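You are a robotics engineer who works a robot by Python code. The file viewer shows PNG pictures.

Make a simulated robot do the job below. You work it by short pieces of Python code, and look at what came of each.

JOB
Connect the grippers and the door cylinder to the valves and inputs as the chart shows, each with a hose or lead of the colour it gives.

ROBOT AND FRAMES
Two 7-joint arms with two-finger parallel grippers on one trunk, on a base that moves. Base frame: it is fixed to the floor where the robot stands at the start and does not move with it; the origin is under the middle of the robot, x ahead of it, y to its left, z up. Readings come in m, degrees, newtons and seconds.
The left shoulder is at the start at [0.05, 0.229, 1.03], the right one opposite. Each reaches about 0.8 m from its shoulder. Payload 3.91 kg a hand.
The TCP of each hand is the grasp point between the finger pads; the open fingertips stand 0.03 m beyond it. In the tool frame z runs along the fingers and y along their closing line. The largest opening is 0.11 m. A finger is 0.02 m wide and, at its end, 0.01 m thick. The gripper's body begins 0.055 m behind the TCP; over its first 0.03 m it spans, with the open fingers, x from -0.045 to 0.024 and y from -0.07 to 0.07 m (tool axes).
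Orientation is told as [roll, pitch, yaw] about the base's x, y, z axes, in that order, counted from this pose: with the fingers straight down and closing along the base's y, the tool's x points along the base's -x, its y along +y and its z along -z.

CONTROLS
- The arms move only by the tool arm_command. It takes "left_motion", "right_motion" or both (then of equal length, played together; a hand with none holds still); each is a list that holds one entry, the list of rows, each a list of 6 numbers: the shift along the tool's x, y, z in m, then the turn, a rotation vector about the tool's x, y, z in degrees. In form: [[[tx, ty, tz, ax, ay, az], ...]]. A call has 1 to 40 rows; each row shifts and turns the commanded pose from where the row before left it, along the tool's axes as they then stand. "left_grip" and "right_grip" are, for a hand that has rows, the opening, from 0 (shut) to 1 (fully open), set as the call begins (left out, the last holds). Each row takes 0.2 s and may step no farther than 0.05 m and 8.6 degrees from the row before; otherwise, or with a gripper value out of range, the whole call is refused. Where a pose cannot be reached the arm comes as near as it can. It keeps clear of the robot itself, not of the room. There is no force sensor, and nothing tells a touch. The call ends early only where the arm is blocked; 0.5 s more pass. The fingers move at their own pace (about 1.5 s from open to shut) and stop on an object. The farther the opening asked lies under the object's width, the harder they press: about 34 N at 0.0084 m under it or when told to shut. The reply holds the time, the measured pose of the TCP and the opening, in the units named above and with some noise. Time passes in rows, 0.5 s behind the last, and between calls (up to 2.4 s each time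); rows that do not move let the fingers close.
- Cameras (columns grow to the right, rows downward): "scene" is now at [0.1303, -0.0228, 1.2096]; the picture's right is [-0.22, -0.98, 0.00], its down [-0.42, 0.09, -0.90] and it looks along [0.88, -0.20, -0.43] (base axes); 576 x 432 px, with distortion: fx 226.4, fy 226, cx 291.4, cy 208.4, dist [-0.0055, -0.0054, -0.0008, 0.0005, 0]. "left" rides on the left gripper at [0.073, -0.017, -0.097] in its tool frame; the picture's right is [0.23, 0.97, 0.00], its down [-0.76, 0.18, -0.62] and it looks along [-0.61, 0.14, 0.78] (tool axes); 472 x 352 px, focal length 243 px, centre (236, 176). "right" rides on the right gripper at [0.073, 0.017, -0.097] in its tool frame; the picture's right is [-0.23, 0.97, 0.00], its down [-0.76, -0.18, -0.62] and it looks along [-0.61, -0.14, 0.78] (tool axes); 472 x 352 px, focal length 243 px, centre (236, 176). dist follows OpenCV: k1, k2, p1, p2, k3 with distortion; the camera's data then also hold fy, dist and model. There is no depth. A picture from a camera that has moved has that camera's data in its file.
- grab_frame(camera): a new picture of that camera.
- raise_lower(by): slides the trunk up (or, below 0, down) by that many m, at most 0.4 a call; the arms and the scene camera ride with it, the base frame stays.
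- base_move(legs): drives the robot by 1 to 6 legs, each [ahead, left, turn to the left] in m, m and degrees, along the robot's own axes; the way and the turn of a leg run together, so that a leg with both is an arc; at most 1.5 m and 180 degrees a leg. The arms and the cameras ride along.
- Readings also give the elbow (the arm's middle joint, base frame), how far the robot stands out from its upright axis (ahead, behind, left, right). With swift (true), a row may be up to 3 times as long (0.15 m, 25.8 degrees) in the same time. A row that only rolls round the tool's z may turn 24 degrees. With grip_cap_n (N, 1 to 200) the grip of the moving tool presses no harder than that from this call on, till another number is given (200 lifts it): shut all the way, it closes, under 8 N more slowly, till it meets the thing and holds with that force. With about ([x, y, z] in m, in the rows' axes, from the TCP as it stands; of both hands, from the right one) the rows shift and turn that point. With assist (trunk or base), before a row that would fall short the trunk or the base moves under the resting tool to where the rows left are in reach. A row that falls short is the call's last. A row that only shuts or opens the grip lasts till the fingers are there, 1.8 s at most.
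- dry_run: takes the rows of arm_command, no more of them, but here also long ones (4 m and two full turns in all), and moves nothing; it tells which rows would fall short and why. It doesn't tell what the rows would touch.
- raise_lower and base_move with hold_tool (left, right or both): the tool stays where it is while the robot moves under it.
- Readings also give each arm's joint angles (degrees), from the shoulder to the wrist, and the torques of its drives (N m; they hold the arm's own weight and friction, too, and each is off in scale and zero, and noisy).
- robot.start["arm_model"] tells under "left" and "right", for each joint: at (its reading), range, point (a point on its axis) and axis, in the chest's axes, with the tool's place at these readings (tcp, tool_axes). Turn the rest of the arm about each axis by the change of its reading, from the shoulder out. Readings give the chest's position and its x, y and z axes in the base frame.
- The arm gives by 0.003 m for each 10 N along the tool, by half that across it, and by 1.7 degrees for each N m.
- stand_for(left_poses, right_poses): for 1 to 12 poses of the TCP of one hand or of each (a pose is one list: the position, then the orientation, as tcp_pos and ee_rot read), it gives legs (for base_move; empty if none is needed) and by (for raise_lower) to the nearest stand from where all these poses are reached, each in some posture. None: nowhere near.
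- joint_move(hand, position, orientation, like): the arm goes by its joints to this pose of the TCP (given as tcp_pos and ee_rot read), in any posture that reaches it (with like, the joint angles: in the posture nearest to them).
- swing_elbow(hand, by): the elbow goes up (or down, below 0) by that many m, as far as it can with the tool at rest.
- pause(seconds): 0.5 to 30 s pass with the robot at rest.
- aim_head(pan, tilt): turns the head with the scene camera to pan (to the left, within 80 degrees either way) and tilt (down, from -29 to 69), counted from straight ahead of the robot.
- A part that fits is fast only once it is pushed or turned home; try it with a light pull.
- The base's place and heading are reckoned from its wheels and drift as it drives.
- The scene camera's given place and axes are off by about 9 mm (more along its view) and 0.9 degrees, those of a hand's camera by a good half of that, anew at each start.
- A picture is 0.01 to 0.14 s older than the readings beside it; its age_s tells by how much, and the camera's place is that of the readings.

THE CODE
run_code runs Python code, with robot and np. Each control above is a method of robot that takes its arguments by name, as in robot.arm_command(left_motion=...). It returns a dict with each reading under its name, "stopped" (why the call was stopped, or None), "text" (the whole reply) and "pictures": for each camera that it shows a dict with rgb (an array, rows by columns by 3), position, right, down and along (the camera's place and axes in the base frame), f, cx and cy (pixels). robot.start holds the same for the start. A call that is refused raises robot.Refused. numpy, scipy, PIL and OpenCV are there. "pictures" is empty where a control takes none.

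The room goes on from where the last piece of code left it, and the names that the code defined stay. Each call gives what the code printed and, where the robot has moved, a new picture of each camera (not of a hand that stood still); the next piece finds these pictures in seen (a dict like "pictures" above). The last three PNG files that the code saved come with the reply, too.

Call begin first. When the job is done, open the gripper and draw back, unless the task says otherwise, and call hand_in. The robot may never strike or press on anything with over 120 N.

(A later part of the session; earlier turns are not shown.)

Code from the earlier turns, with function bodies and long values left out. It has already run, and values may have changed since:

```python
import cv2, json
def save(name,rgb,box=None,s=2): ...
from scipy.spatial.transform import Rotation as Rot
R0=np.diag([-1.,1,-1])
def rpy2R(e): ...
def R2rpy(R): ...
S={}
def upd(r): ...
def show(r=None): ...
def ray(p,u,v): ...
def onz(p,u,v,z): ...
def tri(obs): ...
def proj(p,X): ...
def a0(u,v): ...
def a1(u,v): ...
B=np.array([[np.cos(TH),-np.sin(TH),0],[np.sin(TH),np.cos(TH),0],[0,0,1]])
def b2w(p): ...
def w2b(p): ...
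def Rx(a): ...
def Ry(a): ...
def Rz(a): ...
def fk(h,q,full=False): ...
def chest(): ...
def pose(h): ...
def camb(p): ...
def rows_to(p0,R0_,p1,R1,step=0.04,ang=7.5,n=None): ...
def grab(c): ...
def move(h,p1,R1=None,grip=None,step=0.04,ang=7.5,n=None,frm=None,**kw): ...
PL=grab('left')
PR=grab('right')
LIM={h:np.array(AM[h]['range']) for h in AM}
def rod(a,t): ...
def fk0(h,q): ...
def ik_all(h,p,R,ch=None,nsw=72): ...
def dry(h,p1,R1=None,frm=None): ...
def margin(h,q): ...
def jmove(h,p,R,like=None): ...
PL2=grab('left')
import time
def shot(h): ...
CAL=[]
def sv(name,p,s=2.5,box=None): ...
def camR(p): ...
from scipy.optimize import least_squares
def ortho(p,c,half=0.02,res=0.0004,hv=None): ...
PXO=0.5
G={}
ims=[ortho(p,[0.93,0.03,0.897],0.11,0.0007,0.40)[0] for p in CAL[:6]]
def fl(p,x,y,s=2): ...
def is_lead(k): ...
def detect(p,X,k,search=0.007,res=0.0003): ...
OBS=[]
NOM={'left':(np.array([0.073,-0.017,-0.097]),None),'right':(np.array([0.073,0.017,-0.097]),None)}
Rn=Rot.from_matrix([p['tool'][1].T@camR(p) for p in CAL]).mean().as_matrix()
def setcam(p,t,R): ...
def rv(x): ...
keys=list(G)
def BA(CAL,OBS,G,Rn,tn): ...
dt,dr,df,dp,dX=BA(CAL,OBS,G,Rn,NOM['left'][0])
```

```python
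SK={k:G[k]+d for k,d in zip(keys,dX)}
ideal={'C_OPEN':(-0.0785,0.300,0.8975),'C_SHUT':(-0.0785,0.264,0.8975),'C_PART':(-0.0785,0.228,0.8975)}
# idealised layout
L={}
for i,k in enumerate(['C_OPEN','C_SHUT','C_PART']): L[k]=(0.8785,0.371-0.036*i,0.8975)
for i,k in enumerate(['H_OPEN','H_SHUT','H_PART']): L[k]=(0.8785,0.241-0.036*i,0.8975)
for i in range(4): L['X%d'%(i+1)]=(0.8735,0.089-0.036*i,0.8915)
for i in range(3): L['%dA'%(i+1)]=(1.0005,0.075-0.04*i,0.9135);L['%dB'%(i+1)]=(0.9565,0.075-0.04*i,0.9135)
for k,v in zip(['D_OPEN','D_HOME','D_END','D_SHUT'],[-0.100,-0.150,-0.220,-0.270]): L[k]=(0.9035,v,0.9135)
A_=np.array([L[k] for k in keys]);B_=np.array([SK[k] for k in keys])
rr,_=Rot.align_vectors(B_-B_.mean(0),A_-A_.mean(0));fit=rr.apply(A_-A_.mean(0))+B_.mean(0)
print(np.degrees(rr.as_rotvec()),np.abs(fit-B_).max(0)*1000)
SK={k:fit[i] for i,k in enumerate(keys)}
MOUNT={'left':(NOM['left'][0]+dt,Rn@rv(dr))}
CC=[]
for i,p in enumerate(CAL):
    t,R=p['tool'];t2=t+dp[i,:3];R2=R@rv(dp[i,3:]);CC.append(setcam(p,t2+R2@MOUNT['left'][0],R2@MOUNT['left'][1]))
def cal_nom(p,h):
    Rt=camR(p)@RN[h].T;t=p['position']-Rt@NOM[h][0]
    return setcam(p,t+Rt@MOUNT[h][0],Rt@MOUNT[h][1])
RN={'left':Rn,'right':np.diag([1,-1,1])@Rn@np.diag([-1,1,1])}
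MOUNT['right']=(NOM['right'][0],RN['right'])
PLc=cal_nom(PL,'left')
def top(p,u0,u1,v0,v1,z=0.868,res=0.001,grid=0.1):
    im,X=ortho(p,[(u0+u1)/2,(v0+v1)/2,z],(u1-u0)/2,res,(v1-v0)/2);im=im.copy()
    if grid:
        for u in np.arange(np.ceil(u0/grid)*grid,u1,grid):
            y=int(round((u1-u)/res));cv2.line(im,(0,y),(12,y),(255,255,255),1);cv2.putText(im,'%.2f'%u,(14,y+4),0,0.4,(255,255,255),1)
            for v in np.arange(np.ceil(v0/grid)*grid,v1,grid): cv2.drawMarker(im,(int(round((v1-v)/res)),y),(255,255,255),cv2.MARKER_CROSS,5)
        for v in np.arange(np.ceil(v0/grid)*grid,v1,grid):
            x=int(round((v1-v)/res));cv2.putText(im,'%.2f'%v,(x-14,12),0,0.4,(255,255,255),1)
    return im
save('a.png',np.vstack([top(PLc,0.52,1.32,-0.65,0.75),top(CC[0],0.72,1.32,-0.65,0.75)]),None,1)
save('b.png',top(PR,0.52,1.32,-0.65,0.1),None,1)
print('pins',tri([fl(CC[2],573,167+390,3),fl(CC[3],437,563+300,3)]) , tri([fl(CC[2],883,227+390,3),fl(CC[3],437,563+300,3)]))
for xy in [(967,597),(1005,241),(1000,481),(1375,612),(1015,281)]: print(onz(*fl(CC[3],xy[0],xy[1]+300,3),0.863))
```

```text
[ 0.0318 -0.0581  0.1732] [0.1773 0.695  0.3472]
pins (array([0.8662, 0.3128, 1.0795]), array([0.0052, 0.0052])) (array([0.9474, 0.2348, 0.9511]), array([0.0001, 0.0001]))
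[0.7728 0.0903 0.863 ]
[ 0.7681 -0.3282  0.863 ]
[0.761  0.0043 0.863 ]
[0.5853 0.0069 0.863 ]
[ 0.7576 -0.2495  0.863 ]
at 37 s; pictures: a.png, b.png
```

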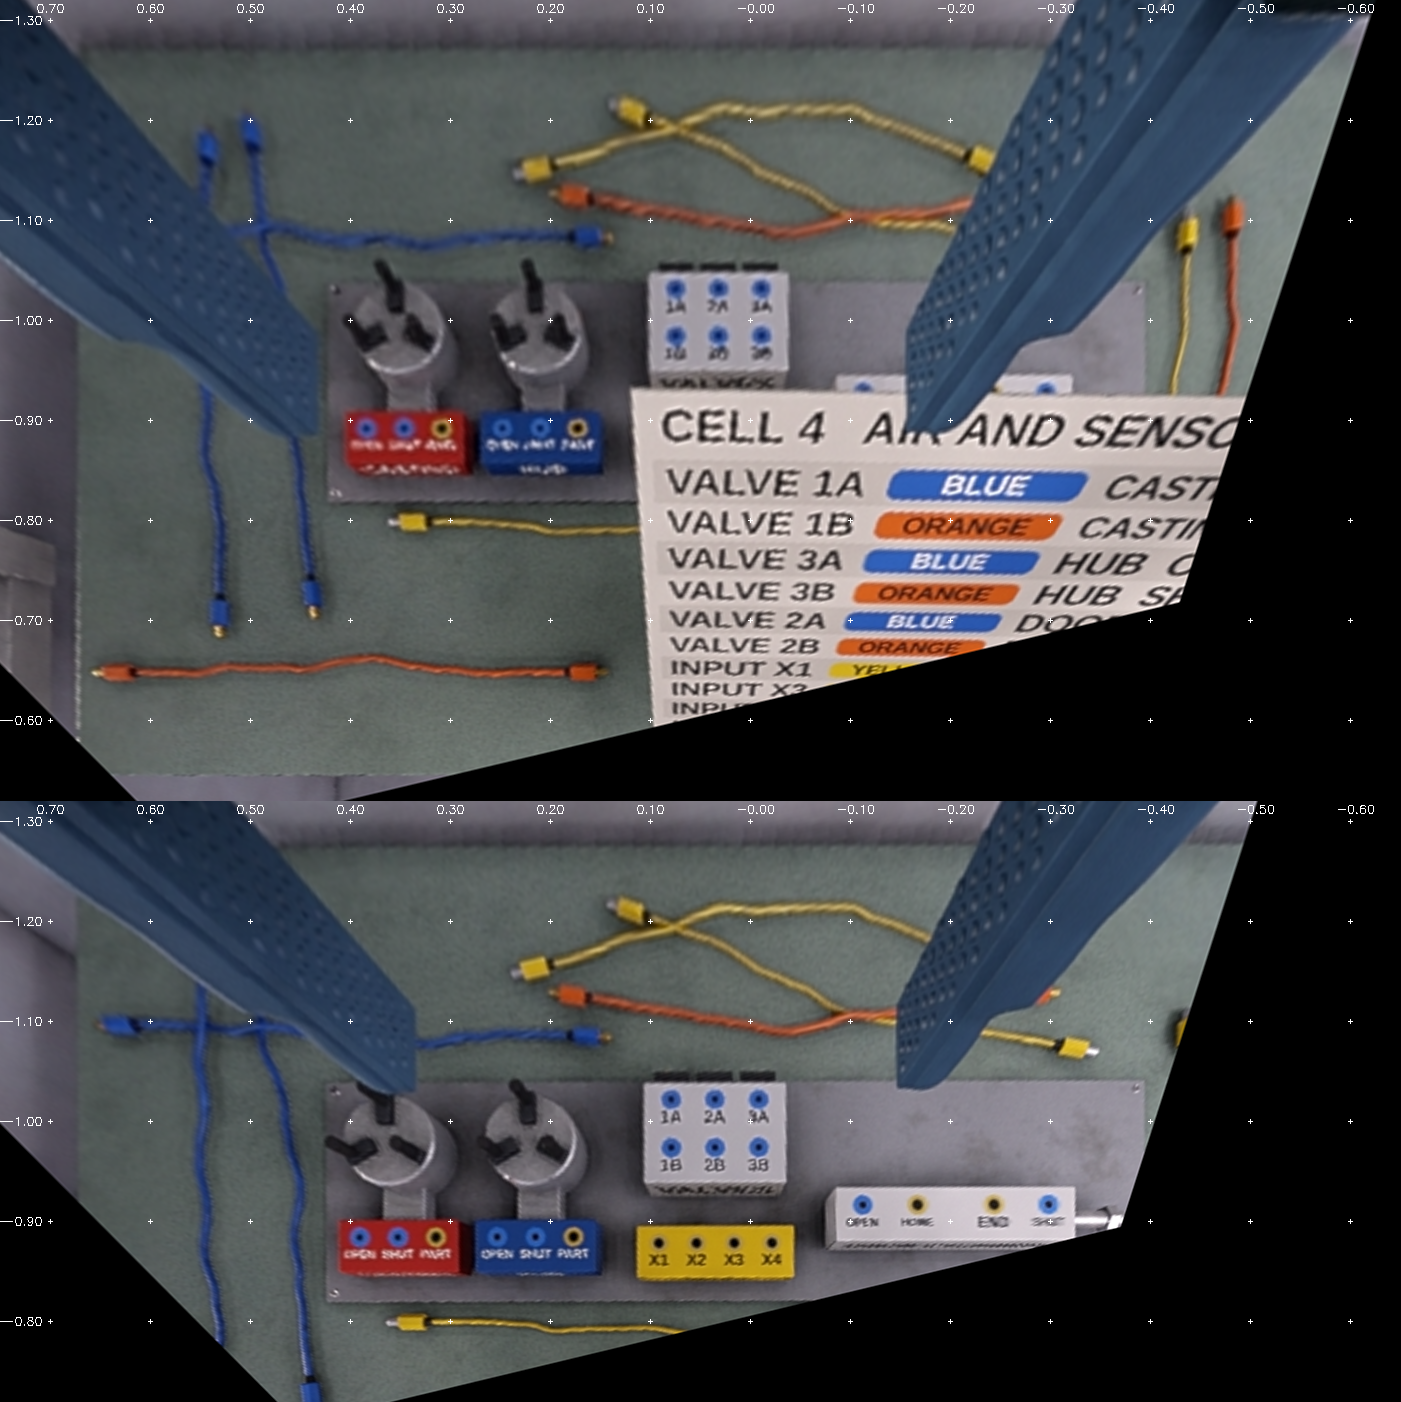

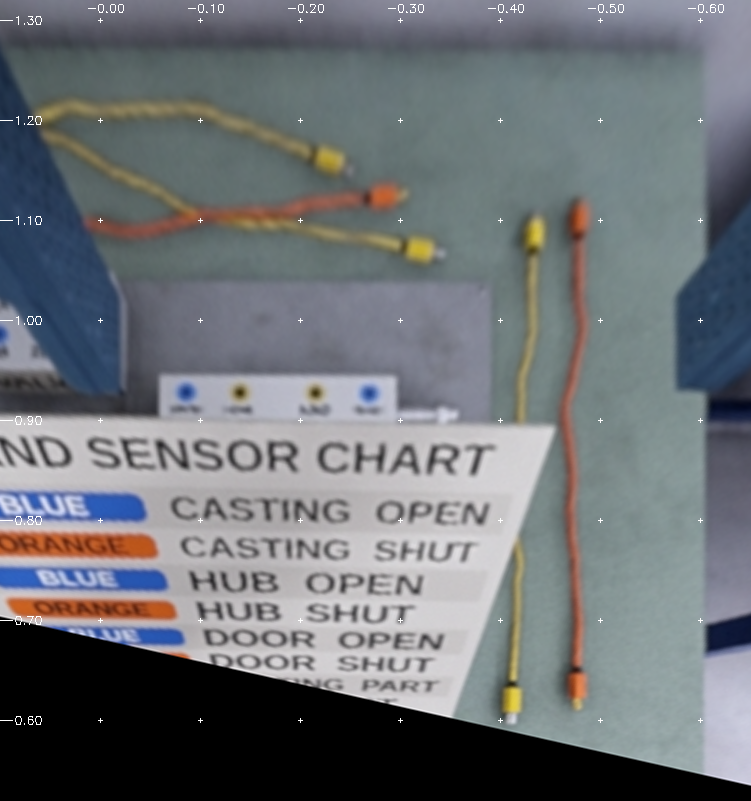

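```python
ZT=0.859
print(robot.dry_run(left_motion=[[[0,0,-0.03,0,0,0]]]).keys())
CH0=np.array([0.579,0.96]);CH1=np.array([0.733,1.214])
def d_box(P,lo,hi):
    q=np.maximum(np.array(lo)-P,P-np.array(hi));return np.linalg.norm(np.maximum(q,0),axis=-1)+np.minimum(q.max(-1),0)
def d_chart(P):
    e=CH1-CH0;Lc=np.linalg.norm(e);e=e/Lc;rel=P[...,[0,2]]-CH0
    s=rel@e;n=rel@np.array([-e[1],e[0]])
    Q=np.stack([s,P[...,1],n],-1)
    d=d_box(Q,[0,-0.325,-0.006],[Lc,0.092,0.002])
    for v in(0.006,-0.245):
        dg=np.maximum(d_box(P,[0.582,v-0.004,ZT],[0.762,v+0.004,1.19]),n)
        d=np.minimum(d,dg)
    return d
BOXES=[([0.841,0.279,ZT],[0.895,0.391,0.8975]),([0.841,0.149,ZT],[0.895,0.261,0.8975]),([0.84,-0.04,ZT],[0.89,0.11,0.8915]),([0.924,-0.03,ZT],[1.03,0.10,0.9135]),([0.868,-0.295,ZT],[0.92,-0.075,0.9135]),([0.88,-0.37,0.88],[0.905,-0.295,0.903]),([0.818,-0.395,ZT],[1.04,0.425,0.8655]),([0.579,-0.328,ZT],[0.773,0.092,0.864]),([0.546,-0.6,0.82],[1.275,0.672,ZT])]
def d_blocks(P):
    d=np.min([d_box(P,*b) for b in BOXES],0)
    for v in(0.335,0.205):
        q=np.stack([np.hypot(P[...,0]-0.963,P[...,1]-v)-0.043,P[...,2]-0.953],-1)
        d=np.minimum(d,np.linalg.norm(np.maximum(q,0),axis=-1)+np.minimum(q.max(-1),0))
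    return np.minimum(d,np.minimum(1.30-P[...,0],0.80-P[...,1]))
def hand_pts(h,w=0.03):
    sy=-1 if h=='left' else 1
    P=[]
    for x in(-0.037,0.016):
        for y in np.linspace(-0.062,0.062,7):
            for z in(-0.063,-0.08): P.append([x,y,z,0.009])
    for y in(-0.04,0,0.04): P.append([-0.008,y,-0.10,0.035])
    P+=[[0,0,-0.13,0.04],[0,0,-0.16,0.04],[0,0,-0.19,0.045],[0.078,0.017*sy,-0.108,0.026],[0.06,0.01*sy,-0.135,0.016]]
    for z in(-0.045,-0.03,-0.015,0.0):
        for y in(-1,1): P.append([0,y*(w/2+0.008),z,0.011])
    return np.array(P)
def arm_sph(h,el,wr,ch):
    c,C=ch;sh=c+C@np.array([0.05,0.229*(1 if h=='left' else -1),0])
    t=np.linspace(0,1,9)[:,None]
    up=np.hstack([sh+(el-sh)*t,np.full((9,1),0.06)]);fo=np.hstack([el+(wr-el)*t,0.06-0.018*np.minimum(1,2*t)])
    return up,fo
def d_self(P,ch):
    c,C=ch;Q=(P-c)@C
    return np.minimum(d_box(Q,[-0.12,-0.09,-0.14],[0.14,0.09,0.05])-0.06,np.linalg.norm(Q-[0.04,0,0.2],axis=-1)-0.12)
def clr_hand(h,p,R,w=0.03):
    H=hand_pts(h,w);P=p+H[:,:3]@R.T
    return (d_chart(P)-H[:,3]).min(),(d_blocks(P)-H[:,3]).min()
def clr_arm(h,el,wr,ch):
    up,fo=arm_sph(h,el,wr,ch);A=np.vstack([up,fo])
    d=(np.minimum(d_chart(A[:,:3]),d_blocks(A[:,:3]))-A[:,3]).min()
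    A2=A[5:];return d,(d_self(A2[:,:3],ch)-A2[:,3]).min()
def mkch(u,v,z,yaw=0): return np.array([u,v,z]),Rz(yaw)
def best_post(h,p,R,ch,nsw=36):
    best=None
    for q,el,wr in ik_all(h,p,R,ch,nsw):
        m=np.min(np.minimum(q-LIM[h][:,0],LIM[h][:,1]-q)[:6]);d,ds=clr_arm(h,el,wr,ch)
        sc=min(d,ds+0.03,m*0.003,0.06)+1e-4*m
        if best is None or sc>best[0]: best=(sc,d,ds,m,q,el)
    return best
GZ=0.021
def ins_pose(k,psi,beta=40,hgt=0.018):
    R=Rz(psi)@Ry(-beta)@R0;return SK[k]+[0,0,hgt]-GZ*R[:,2],R
t0=time.time()
for k in ['C_OPEN','H_PART','X1','X4','1A','3A','3B','D_OPEN','D_SHUT']:
  for h in('left','right'):
    s=k+' '+h+': '
    for psi in(-135,-90,-60,-30,0,30,60,90,135,180):
        p,R=ins_pose(k,psi);hc=clr_hand(h,p,R)
        if min(hc)<0.004: continue
        bb=None
        for v in np.arange(-0.45,0.36,0.1):
            b=best_post(h,p,R,mkch(0.39,v,1.27),18)
            if b and(bb is None or b[0]>bb[0][0]): bb=(b,v)
        if bb and bb[0][0]>0.015: s+=' [%d v%.2f c%.0f h%.0f]'%(psi,bb[1],bb[0][0]*1000,hc[0]*1000)
    print(s)
print(time.time()-t0)
```

```text
dict_keys(['stopped', 'text', 'every row is in reach', 'pictures'])
C_OPEN left:  [-135 v0.35 c63 h368] [-90 v0.25 c66 h342] [-60 v-0.05 c66 h310] [-30 v-0.15 c67 h283] [0 v-0.25 c66 h243] [30 v-0.25 c66 h184] [60 v-0.25 c66 h163] [90 v-0.25 c64 h192]
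C_OPEN right:  [-60 v0.35 c26 h310] [-30 v0.35 c31 h283] [0 v0.35 c23 h243] [30 v0.35 c25 h184]
H_PART left:  [-90 v0.05 c66 h183] [-60 v-0.25 c66 h149] [-30 v-0.35 c67 h125] [0 v0.15 c63 h61] [30 v0.15 c50 h44] [60 v-0.05 c24 h19] [90 v0.05 c58 h74] [135 v-0.05 c38 h124]
H_PART right:  [-30 v0.35 c21 h125] [0 v0.35 c25 h61] [90 v0.35 c19 h74] [135 v0.35 c22 h124]
X1 left:  [-90 v-0.05 c66 h107] [-60 v-0.25 c66 h74] [-30 v0.15 c64 h50] [0 v0.05 c34 h21] [90 v-0.05 c18 h37]
X1 right:  [-60 v0.35 c29 h74] [90 v0.35 c16 h37]
X4 left:  [-135 v-0.05 c63 h83] [-90 v-0.15 c66 h41] [-60 v-0.05 c61 h8]
X4 right:  [-135 v0.35 c23 h83] [-60 v0.35 c16 h8]
1A left:  [-30 v-0.15 c66 h135] [0 v-0.15 c65 h77] [30 v0.05 c62 h76]
1A right:  [-90 v0.35 c24 h190] [30 v0.35 c18 h76]
3A left:  [-90 v-0.05 c64 h168] [-60 v-0.15 c66 h136] [-30 v-0.05 c65 h88] [0 v0.05 c47 h58] [30 v-0.05 c15 h97]
3A right:  [-90 v0.35 c22 h168] [-60 v0.35 c16 h136]
3B left:  [-90 v-0.15 c65 h124] [-60 v-0.15 c66 h92] [-30 v-0.05 c57 h49]
3B right:  [-90 v0.35 c18 h124] [-60 v0.35 c16 h92]
D_OPEN left:  [-90 v-0.05 c64 h72] [-60 v0.05 c35 h30]
D_OPEN right:  [-90 v0.35 c22 h72] [60 v-0.25 c22 h33] [90 v-0.25 c61 h88]
D_SHUT left: 
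D_SHUT right:  [30 v-0.25 c55 h30] [60 v-0.05 c65 h61] [90 v-0.15 c66 h84] [135 v-0.25 c63 h133]
9.172994375228882
at 37 s; pictures: scene
```

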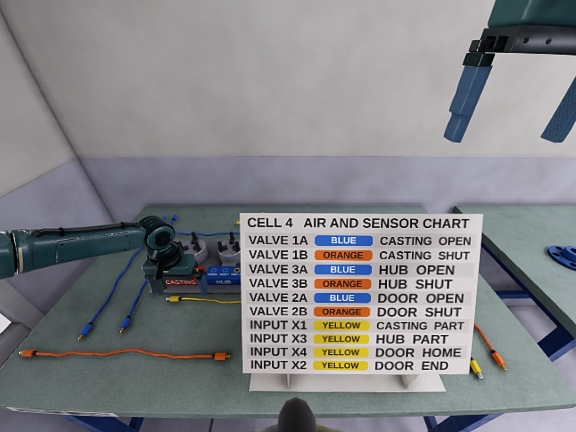

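```python
def Rt(y,p): return Rz(y)@Ry(p)@R0
def clear_now():
    s=''
    for h in('left','right'):
        p,R=pose(h);ch=chest();el=w2b(S[h+'_elbow']);a=clr_arm(h,el,p-0.19*R[:,2],ch);b=clr_hand(h,p,R,S[h+'_gripper_width'])
        s+='%s: hand-chart %.0f hand-blocks %.0f arm %.0f self %.0f el %s | '%(h,b[0]*1e3,b[1]*1e3,a[0]*1e3,a[1]*1e3,np.round(el,2))
    print(s)
clear_now()
move('left',[0.72,0.33,1.08],Rt(0,0))
move('left',[0.66,0.36,1.08],Rt(-110,0))
p=cal_nom(shot('left'),'left');sv('a.png',p,2);PA=p
t0=S['clock'];r=upd(robot.base_move(legs=[[0.05,0.0,0]]));print(r['stopped'],S['clock']-t0,chest()[0])
p=cal_nom(shot('left'),'left');sv('b.png',p,2)
clear_now()
```

```text
left: hand-chart 173 hand-blocks 55 arm 181 self 159 el [0.56 0.45 1.26] | right: hand-chart 183 hand-blocks 513 arm 297 self 157 el [ 0.47 -0.44  1.48] | 
left at [0.7197 0.3301 1.0782] err mm [-0.3  0.1 -1.8] deg 0.3 w 0.1098 q [102.0, 66.9, -107.7, 108.2, 92.3, -82.4, 40.1] 
left at [0.6589 0.3613 1.0831] err mm [-1.1  1.3  3.1] deg 0.2 w 0.1098 q [101.5, 80.5, -104.8, 119.0, 90.2, -86.0, -71.8] 
None 1.3999999999999986 [0.3429 0.001  1.2848]
left: hand-chart 210 hand-blocks 188 arm 209 self 207 el [0.46 0.53 1.29] | right: hand-chart 175 hand-blocks 497 arm 260 self 159 el [ 0.52 -0.44  1.48] |
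at 43 s; pictures: scene, right, left, a.png, b.png
```

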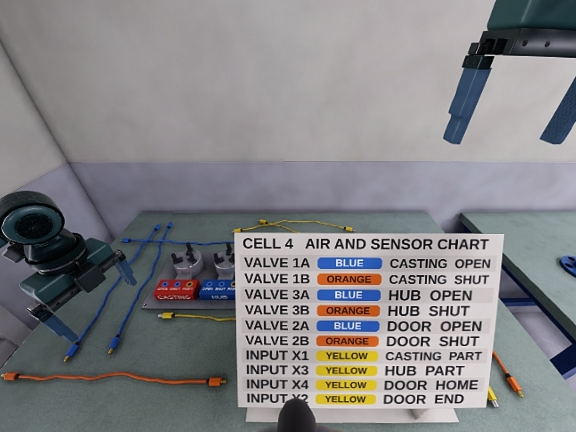

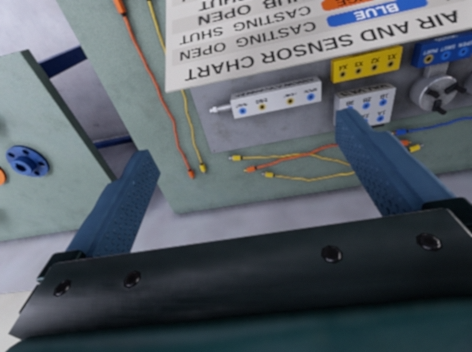

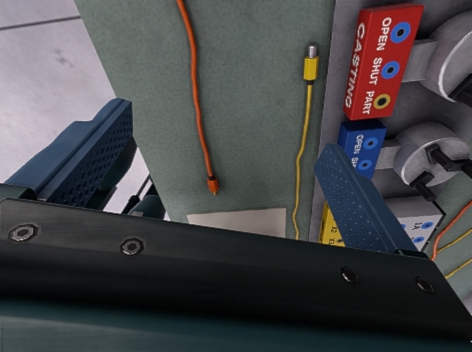

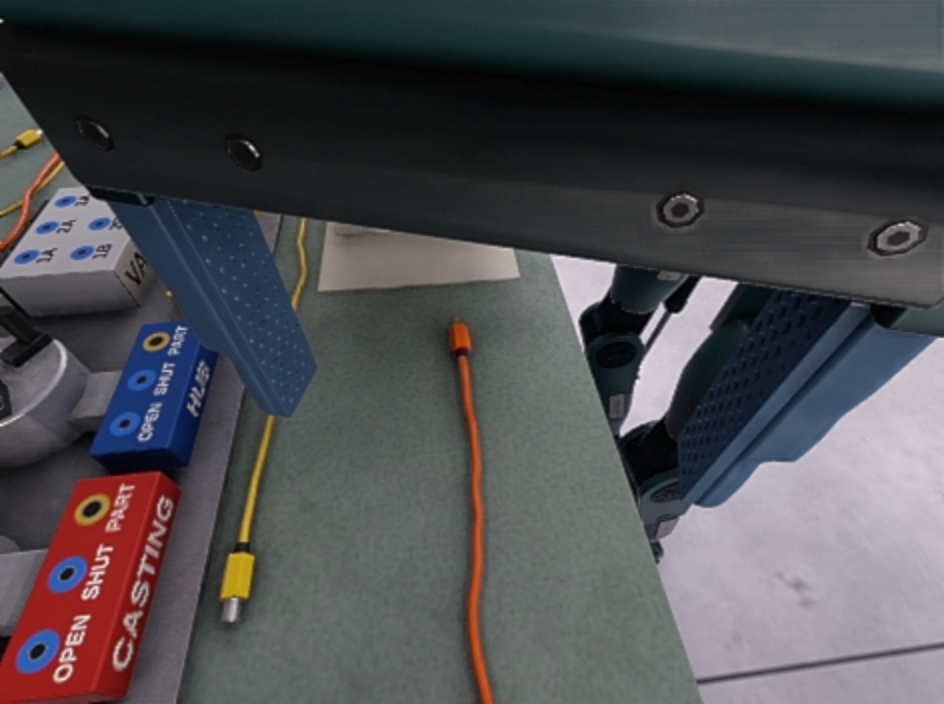

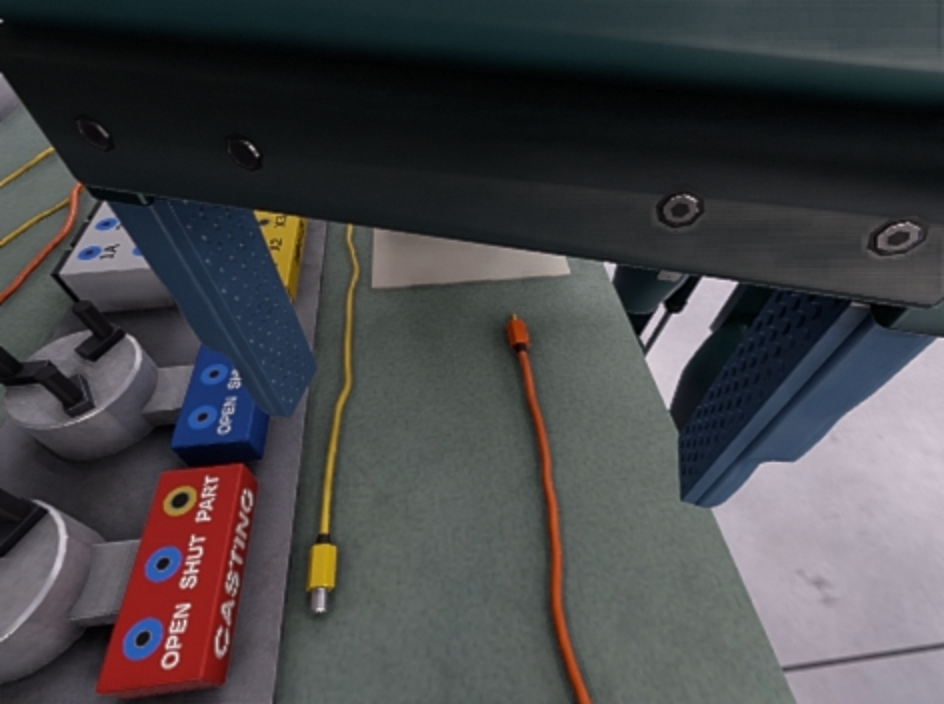

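```python
print(dry('left',[0.54,0.42,1.02],Rt(-100,-35)))
move('left',[0.54,0.42,1.02],Rt(-100,-35))
p=cal_nom(shot('left'),'left')
im=p['rgb'].copy()
for u in (0.40,0.45,0.50,0.546):
    a=proj(p,np.array([[u,0.1,0.5],[u,0.1,1.2]]));cv2.line(im,tuple(np.int32(a[0])),tuple(np.int32(a[1])),(255,255,0),1)
for z in (0.7,0.8,0.9,1.0):
    a=proj(p,np.array([[0.35,0.1,z],[0.55,0.1,z]]));cv2.line(im,tuple(np.int32(a[0])),tuple(np.int32(a[1])),(255,0,0),1)
save('a.png',im[::-1,::-1],(0,90,472,352),2.5)
```

```text
every row is in reach
left at [0.5404 0.4189 1.0212] err mm [ 0.4 -1.1  1.2] deg 0.4 w 0.1098 q [96.6, 116.7, -115.4, 116.0, 113.7, -81.6, -106.1]
at 44 s; pictures: scene, left, a.png
```

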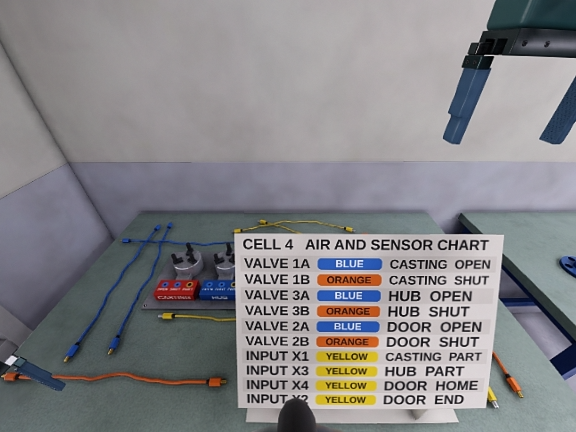

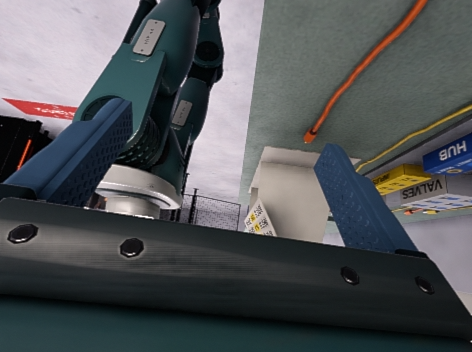

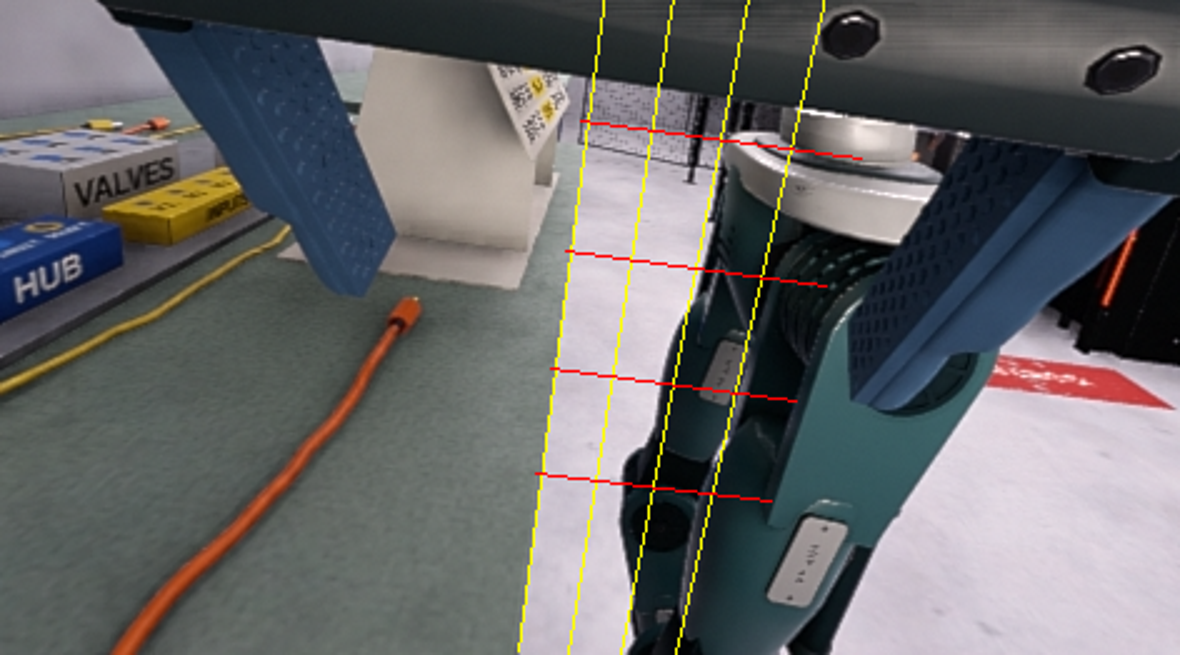

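```python
move('left',[0.70,0.36,1.05],Rt(-40,0))
t0=S['clock'];r=upd(robot.base_move(legs=[[0.045,0.0,0]]));print(r['stopped'],S['clock']-t0,chest()[0])
move('left',[0.68,0.30,1.00],Rt(0,0))
FP=[]
def grip(h,g,**kw):
    r=upd(robot.arm_command(**{h+'_motion':[[[0]*6]],h+'_grip':g},**kw));return S[h+'_gripper_width']
def toolcam(p,h): return setcam(p,*MOUNT[h])
ims=[]
for g in (1.0,0.5,0.15,0.0):
    w=grip('left',g);p=toolcam(shot('left'),'left');FP.append((w,p));print(w)
    s=6;im=cv2.resize(p['rgb'],None,fx=s,fy=s,interpolation=cv2.INTER_CUBIC)
    for sy in(-1,1):
        pts=proj(p,np.array([[0.01,sy*w/2,0],[0.01,sy*w/2,0.03],[-0.01,sy*w/2,0.03],[-0.01,sy*w/2,0]]))*s
        cv2.polylines(im,[np.int32(pts)],False,(255,255,0),1)
    ims.append(im[85*s:185*s,100*s:360*s][::-1,::-1])
save('a.png',np.vstack(ims[:3]),None,0.9)
```

```text
left at [0.6989 0.3591 1.0508] err mm [-1.1 -0.9  0.8] deg 0.5 w 0.1098 q [92.9, 81.2, -102.3, 120.9, 85.2, -81.9, -0.5] 
None 1.3999999999999986 [ 0.3883 -0.0002  1.2854]
left at [0.6806 0.2991 1.0006] err mm [ 0.6 -0.9  0.6] deg 0.3 w 0.1098 q [83.1, 80.1, -105.3, 135.2, 73.2, -75.4, 57.2] 
0.1098
0.0554
0.0161
0.0
at 54 s; pictures: scene, right, left, a.png
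```

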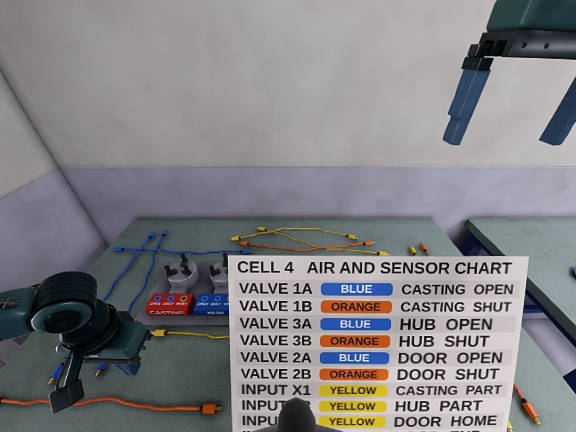

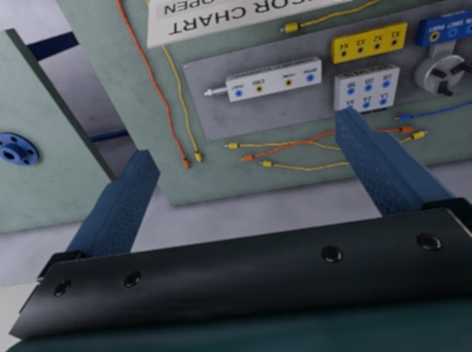

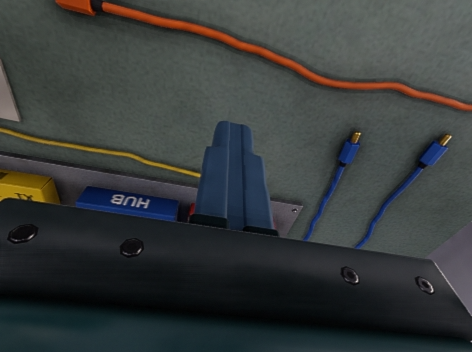

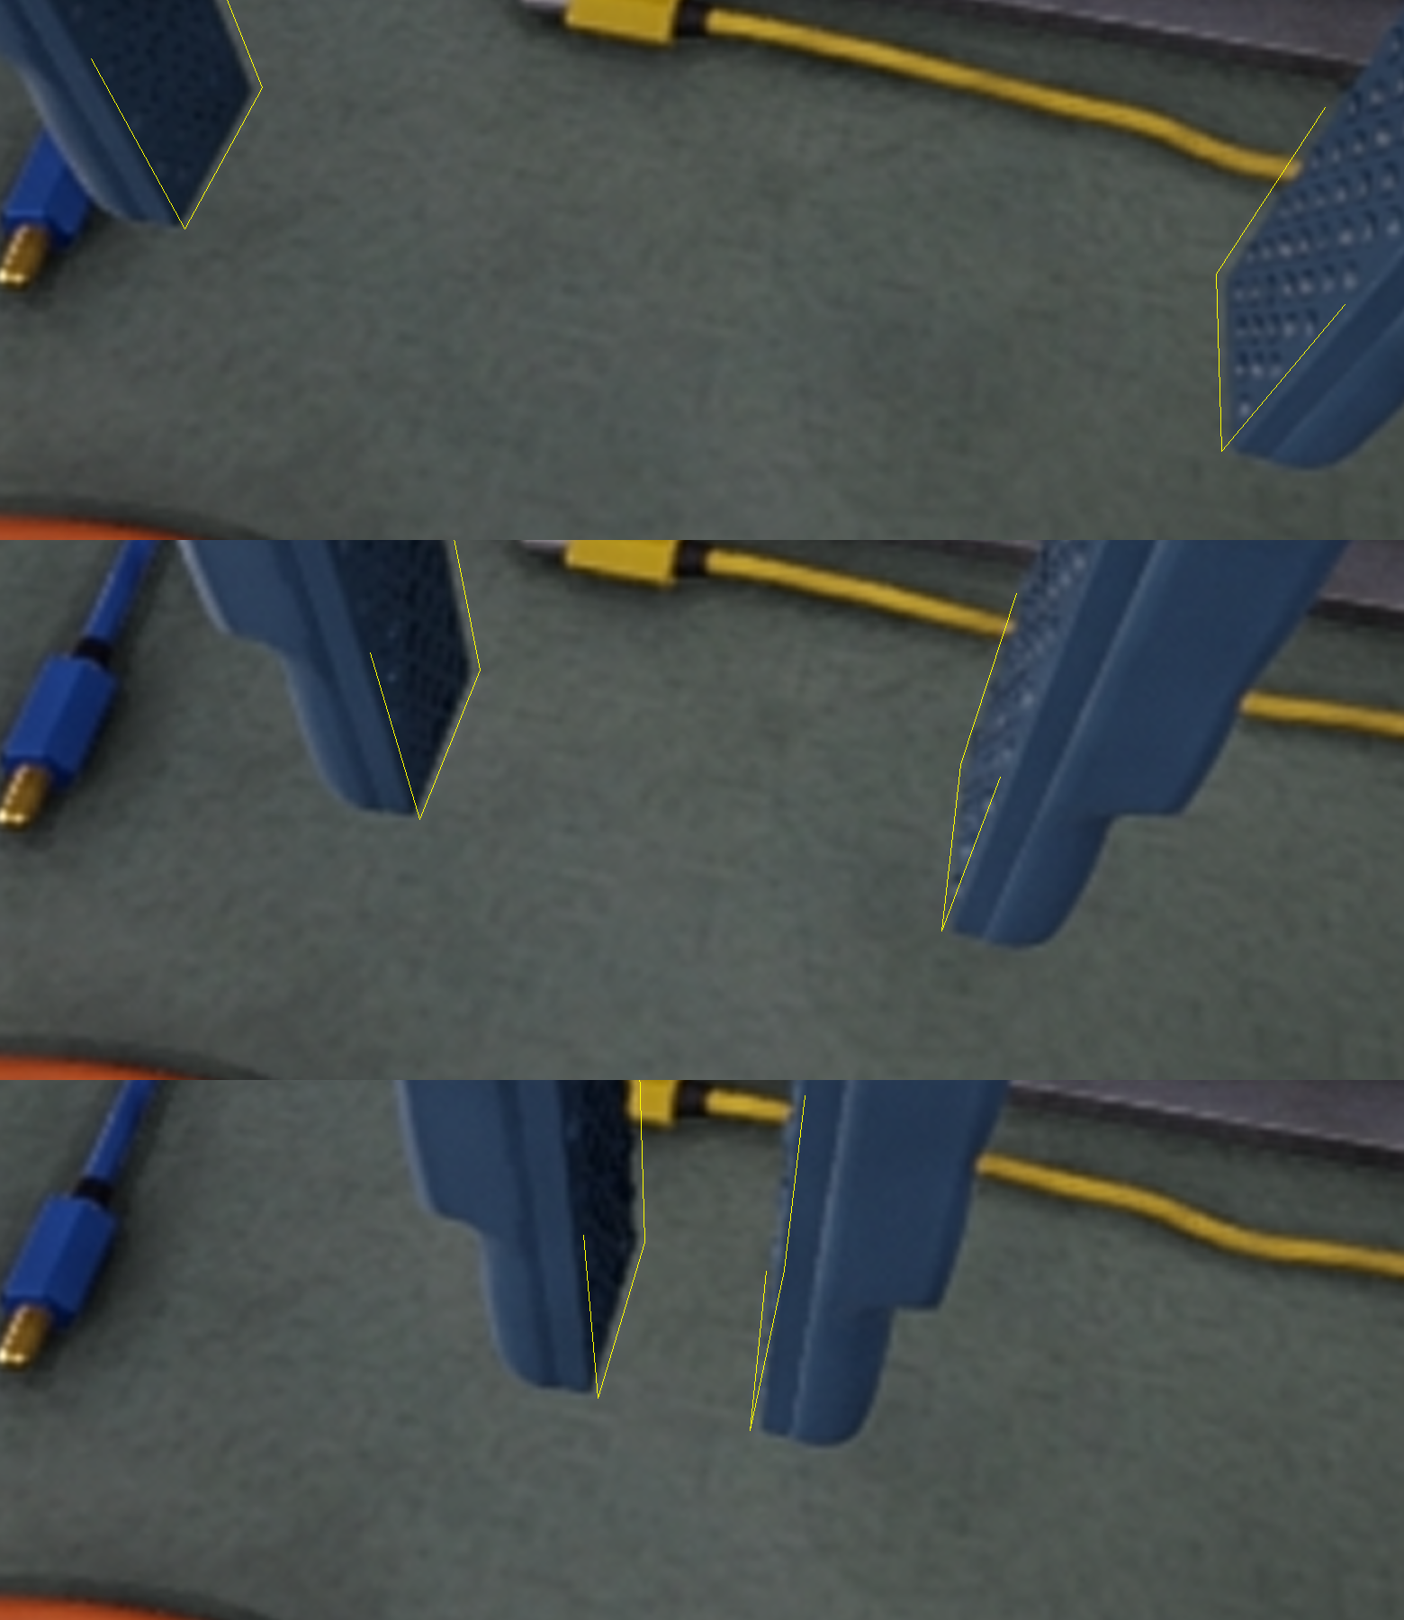

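```python
O=np.zeros(3)   # bench = B.T @ w + O
def b2w(p): return B@(np.asarray(p,float)-O)
def w2b(p): return B.T@np.asarray(p,float)+O
def camb(p):
    q=dict(p);q['position']=w2b(p['position'])
    for k in('right','down','along'): q[k]=B.T@p[k]
    return q
def look(h,reg=True,verbose=False,skip=()):
    p=shot(h);t1,R1=p['tool']
    R2=camR(p)@RN[h].T;t2=p['position']-R2@NOM[h][0]
    c,C=chest();P,R3,_,_=fk0(h,S[h+'_joint angles']);t3=c+C@P;R3=C@R3
    t=(t1+t2+t3)/3;R=Rot.from_matrix([R1,R2,R3]).mean().as_matrix()
    p['tool_read']=(t,R);p['tool']=(t,R);p['nreg']=0
    p=setcam(p,t+R@MOUNT[h][0],R@MOUNT[h][1])
    if reg: p=register(p,verbose=verbose,skip=skip)
    return p
USED=set()
def register(p,verbose=False,skip=(),st=0.0015,sr=0.003,search=0.006,thr=0.88):
    h=p['h'];ob=[]
    for k in SK:
        if k in USED or k in skip: continue
        d=SK[k]-p['position']
        if -d[2]/np.linalg.norm(d)<0.2: continue
        d=detect(p,SK[k],k,search)
        if d and d[1]>thr: ob.append((k,d[0]))
    if not ob: return p
    t,R=p['tool_read']
    def mk(x):
        t2=t+x[:3];R2=R@rv(x[3:]);q=setcam(p,t2+R2@MOUNT[h][0],R2@MOUNT[h][1]);q['tool']=(t2,R2);return q
    X=np.array([SK[k] for k,_ in ob]);UV=np.array([u for _,u in ob])
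    def res(x): return np.concatenate([x[:3]/st,x[3:]/sr,((proj(mk(x),X)-UV)/0.2).ravel()])
    s=least_squares(res,np.zeros(6),loss='cauchy',f_scale=2,x_scale=1e-3)
    q=mk(s.x);e=np.linalg.norm(proj(q,X)-UV,axis=1);q['nreg']=int((e<0.6).sum());q['corr']=s.x;q['ob']=[o for o,ee in zip(ob,e) if ee<0.6]
    if verbose: print('reg',[k for k,_ in ob],'err',np.round(e,2),'dt mm',np.round(s.x[:3]*1e3,1),'dr',np.round(np.degrees(s.x[3:]),2))
    return q
def yp_of(R):
    e=Rot.from_matrix(R@R0.T).as_euler('ZYX',degrees=True);return e[0],e[1]
def plan_rows(p0,R0_,way,step=0.035,ang=7.5):
    rows=[];poses=[];p,R=p0,R0_
    for p1,R1 in way:
        p1=np.asarray(p1,float);rs=rows_to(p,R,p1,R1,step,ang)
        for rw in rs:
            p=p+R@np.array(rw[:3]);R=R@rv(np.radians(rw[3:]));poses.append((p,R))
        rows+=rs
    return rows,poses
def ypath(pa,ya,qa,pb,yb,qb,n=None):
    n=n or max(1,int(np.ceil(np.hypot(yb-ya,qb-qa)/14.5)))
    pa=np.asarray(pa,float);pb=np.asarray(pb,float)
    return [(pa+(pb-pa)*i/n,Rt(ya+(yb-ya)*i/n,qa+(qb-qa)*i/n)) for i in range(1,n+1)]
def follow(h,poses,q0=None,ch=None):
    ch=ch or chest();c,C=ch;q=np.array(S[h+'_joint angles'] if q0 is None else q0,float);out=[]
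    lo,hi=LIM[h][:,0],LIM[h][:,1]
    for p,R in poses:
        pc=C.T@(p-c);Rc=C.T@R
        for it in range(12):
            P,RR,pts,axs=fk0(h,q);e=np.concatenate([pc-P,0.2*Rot.from_matrix(Rc@RR.T).as_rotvec()])
            if np.linalg.norm(e)<2e-4: break
            J=np.vstack([np.cross(axs,P-pts).T,0.2*axs.T]);W=np.ones(7)
            for _ in range(3):
                Jw=J*W;dq=W*(Jw.T@np.linalg.solve(Jw@Jw.T+1e-5*np.eye(6),e));dq=np.degrees(dq);dq*=min(1,10/np.abs(dq).max())
                bad=((q+dq>hi)|(q+dq<lo))&(W>0.1)
                if not bad.any(): break
                W[bad]=0.02
            q=np.clip(q+dq,lo,hi)
        el=c+C@(pts[3]);out.append((q.copy(),np.linalg.norm(e),clr_arm(h,el,p-0.19*R[:,2],ch),el))
    return out
def check(h,way,frm=None,q0=None,ch=None,w=None,pr=True):
    p,R=frm or pose(h);rows,poses=plan_rows(p,R,way);f=follow(h,poses,q0,ch)
    hc=np.array([clr_hand(h,p,R,w or max(S[h+'_gripper_width'],0.02)) for p,R in poses]);ac=np.array([x[2] for x in f])
    if pr: print('check: rows',len(rows),'hand-chart %.0f hand-blocks %.0f arm %.0f self %.0f'%(*(hc.min(0)*1e3),*(ac.min(0)*1e3)),'ikerr %.1f'%(1e3*max(x[1] for x in f)),'qend',np.round(f[-1][0]))
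    return rows,hc.min(0),ac.min(0),f
class Stop(Exception): pass
def go(h,way,grip=None,step=0.035,ang=7.5,force=False,quiet=False,frm=None,minarm=0.012,**kw):
    if isinstance(way,tuple): way=[way]
    p,R=frm or pose(h)
    _,hc,ac,f=check(h,way,(p,R),pr=False)
    if not force and(hc[0]<0.008 or hc[1]<0.0 or ac[0]<minarm): raise Stop('clearance hand %s arm %s'%(hc,ac))
    rows,poses=plan_rows(p,R,way,step,ang)
    if len(rows)>3:
        d=robot.dry_run(**{h+'_motion':[rows[:40]]})
        if not d['every row is in reach'] and not force: raise Stop(d['text'])
    for i in range(0,len(rows),40):
        a={h+'_motion':[rows[i:i+40]]}
        if grip is not None: a[h+'_grip']=grip
        r=upd(robot.arm_command(**a,**kw))
        if r['stopped']: print('STOPPED',r['stopped']);break
    pp,RR=pose(h);p1,R1=way[-1];e=pp-p1
    if not quiet or np.linalg.norm(e)>0.005: print(h,'at',np.round(pp,3),'err',np.round(e*1e3,1),'deg %.1f'%np.degrees(Rot.from_matrix(R1.T@RR).magnitude()),'w',S[h+'_gripper_width'],'q',np.round(S[h+'_joint angles']).astype(int),'clr h %.0f %.0f a %.0f'%(hc[0]*1e3,hc[1]*1e3,ac[0]*1e3))
    if r['stopped'] or np.linalg.norm(e)>0.02: raise Stop('fell short: '+str(r['stopped']))
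    return r
go('left',([0.80,0.28,1.10],Rt(-20,0)),grip=0.4)
pa=look('left',False);pa=register(pa,True,st=0.005,sr=0.01,search=0.01)
go('left',([0.80,0.25,1.12],Rt(10,-10)))
pb=look('left',False);pb=register(pb,True,st=0.005,sr=0.01,search=0.01)
way=ypath([0.80,0.25,1.12],10,-10,[0.648,0.23,0.95],90,50)
check('left',way);
```

```text
Traceback (most recent call last):
  File "code23", line 92, in <module>
    go('left',([0.80,0.28,1.10],Rt(-20,0)),grip=0.4)
    ~~^^^^^^^^^^^^^^^^^^^^^^^^^^^^^^^^^^^^^^^^^^^^^^
  File "code23", line 82, in go
    if not d['every row is in reach'] and not force: raise Stop(d['text'])
                                                     ^^^^^^^^^^^^^^^^^^^^^
Stop: every row is in reach
at 54 s; pictures: scene
```

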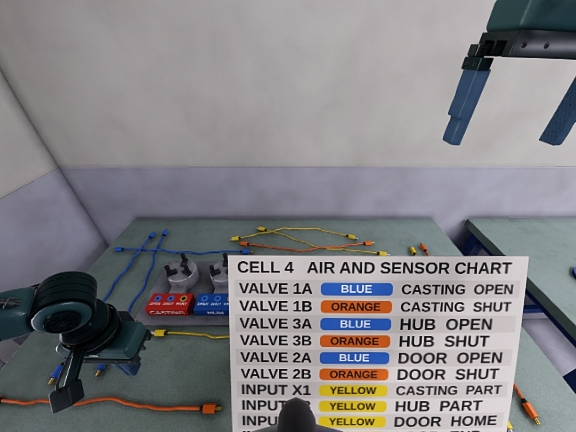

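```python
def go(h,way,grip=None,step=0.035,ang=7.5,force=False,quiet=False,frm=None,minarm=0.012,minblk=0.0,**kw):
    if isinstance(way,tuple): way=[way]
    p,R=frm or pose(h)
    _,hc,ac,f=check(h,way,(p,R),pr=False)
    if not force and(hc[0]<0.008 or hc[1]<minblk or ac[0]<minarm): raise Stop('clearance hand %s arm %s'%(hc,ac))
    rows,poses=plan_rows(p,R,way,step,ang)
    for i in range(0,len(rows),40):
        a={h+'_motion':[rows[i:i+40]]}
        if len(rows)>2 and not force:
            d=robot.dry_run(**a)
            if 'every row is in reach' not in d['text']: raise Stop(d['text'])
        if grip is not None: a[h+'_grip']=grip
        r=upd(robot.arm_command(**a,**kw))
        if r['stopped']: print('STOPPED',r['stopped']);break
    pp,RR=pose(h);p1,R1=way[-1];e=pp-p1
    if not quiet or np.linalg.norm(e)>0.005: print(h,'at',np.round(pp,3),'err',np.round(e*1e3,1),'deg %.1f'%np.degrees(Rot.from_matrix(R1.T@RR).magnitude()),'w',S[h+'_gripper_width'],'q',np.round(S[h+'_joint angles']).astype(int),'clr h %.0f %.0f a %.0f'%(hc[0]*1e3,hc[1]*1e3,ac[0]*1e3))
    if r['stopped'] or np.linalg.norm(e)>0.02: raise Stop('fell short: '+str(r['stopped']))
    return r
go('left',([0.80,0.28,1.10],Rt(-20,0)),grip=1.0)
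pa=look('left',False);pa=register(pa,True,st=0.005,sr=0.01,search=0.01)
go('left',([0.82,0.25,1.12],Rt(10,-5)))
pb=look('left',False);pb=register(pb,True,st=0.005,sr=0.01,search=0.01)
way=ypath([0.82,0.25,1.12],10,-5,[0.648,0.23,0.95],90,50)
check('left',way);
```

```text
left at [0.802 0.281 1.101] err [2.  1.1 1. ] deg 0.3 w 0.1103 q [ 96  63 -96 113  92 -88  30] clr h 123 150 a 158
reg ['C_OPEN', 'C_SHUT', 'C_PART', 'H_OPEN', 'H_SHUT', 'H_PART', 'X4', '1A', '1B'] err [0.03 0.01 0.01 0.03 0.   0.02 0.02 0.03 0.03] dt mm [ 0. -1.  0.] dr [-0.07  0.06  0.04]
left at [0.819 0.25  1.119] err [-1.1 -0.1 -0.6] deg 0.5 w 0.1103 q [100  58 -97 114  91 -88  66] clr h 100 170 a 153
reg ['C_OPEN', 'C_SHUT', 'C_PART', 'H_OPEN', 'H_SHUT', 'H_PART', 'X1', 'X2', '2A', '1B', '2B'] err [0.04 0.01 0.04 0.05 0.02 0.02 0.09 0.21 0.05 0.06 0.05] dt mm [ 0.2 -1.1  0.2] dr [-0.05  0.08  0.08]
check: rows 14 hand-chart 81 hand-blocks 80 arm 145 self 178 ikerr 0.1 qend [  64.   85. -109.  122.  129.  -34.   83.]
at 57 s; pictures: scene, left
```

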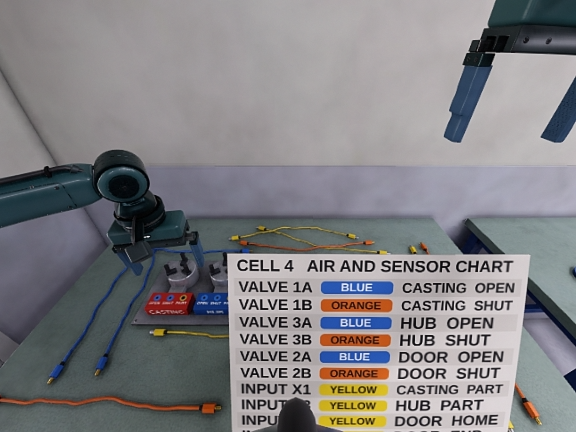

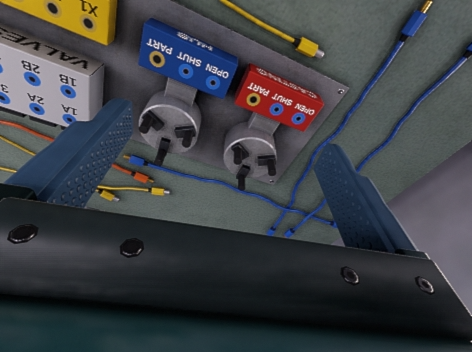

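```python
O+=np.array([0.0001,-0.001,0])
go('left',ypath([0.82,0.25,1.12],10,-5,[0.66,0.19,0.95],60,0),grip=0.6)
V1=look('left')
go('left',ypath([0.66,0.19,0.95],60,0,[0.648,0.20,0.93],90,50))
V2=look('left')
go('left',([0.648,0.19,0.895],Rt(90,50)))
V3=look('left')
def crop(p,X,r=40,s=8):
    c=proj(p,np.asarray(X,float));x0=int(round(c[0]))-r;y0=int(round(c[1]))-r
    M=np.array([[s,0,(-x0+0.5)*s-0.5],[0,s,(-y0+0.5)*s-0.5]],float)
    im=cv2.warpAffine(np.ascontiguousarray(p['rgb']),M,(2*r*s,2*r*s),flags=cv2.INTER_CUBIC)
    return im,(x0,y0,s)
save('a.png',np.hstack([crop(p,[0.648,0.167,0.868],36,7)[0] for p in(V1,V2,V3)]),None,1)
```

```text
Traceback (most recent call last):
  File "code25", line 3, in <module>
    go('left',ypath([0.82,0.25,1.12],10,-5,[0.66,0.19,0.95],60,0),grip=0.6)
    ~~^^^^^^^^^^^^^^^^^^^^^^^^^^^^^^^^^^^^^^^^^^^^^^^^^^^^^^^^^^^^^^^^^^^^^
  File "code24", line 6, in go
    if not force and(hc[0]<0.008 or hc[1]<minblk or ac[0]<minarm): raise Stop('clearance hand %s arm %s'%(hc,ac))
                                                                   ^^^^^^^^^^^^^^^^^^^^^^^^^^^^^^^^^^^^^^^^^^^^^^
Stop: clearance hand [-0.004  0.08 ] arm [0.0585 0.0635]
at 57 s; pictures: none, as the robot has not moved
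```

```python
go('left',ypath([0.82,0.25,1.12],10,-5,[0.67,0.21,0.95],0,0),grip=0.6)
V1=look('left')
go('left',ypath([0.67,0.21,0.95],0,0,[0.648,0.22,0.93],90,50))
V2=look('left')
go('left',([0.648,0.195,0.897],Rt(90,50)))
V3=look('left')
def crop(p,X,r=40,s=8):
    c=proj(p,np.asarray(X,float));x0=int(round(c[0]))-r;y0=int(round(c[1]))-r
    M=np.array([[s,0,(-x0+0.5)*s-0.5],[0,s,(-y0+0.5)*s-0.5]],float)
    im=cv2.warpAffine(np.ascontiguousarray(p['rgb']),M,(2*r*s,2*r*s),flags=cv2.INTER_CUBIC)
    return im,(x0,y0,s)
save('a.png',np.hstack([crop(p,[0.648,0.167,0.868],36,7)[0] for p in(V1,V2,V3)]),None,1)
```

```text
left at [0.671 0.21  0.95 ] err [ 0.6 -0.2  0.5] deg 0.3 w 0.0665 q [  77   60 -111  134   62  -72   80] clr h 49 80 a 77
left at [0.648 0.219 0.929] err [-0.  -0.6 -1.2] deg 0.6 w 0.0665 q [  52   81 -101  120  128  -30   83] clr h 54 60 a 78
left at [0.648 0.194 0.896] err [-0.3 -1.2 -1.2] deg 0.3 w 0.0665 q [  54   74 -107  116  129  -25   81] clr h 110 27 a 118
at 63 s; pictures: scene, left, a.png
```

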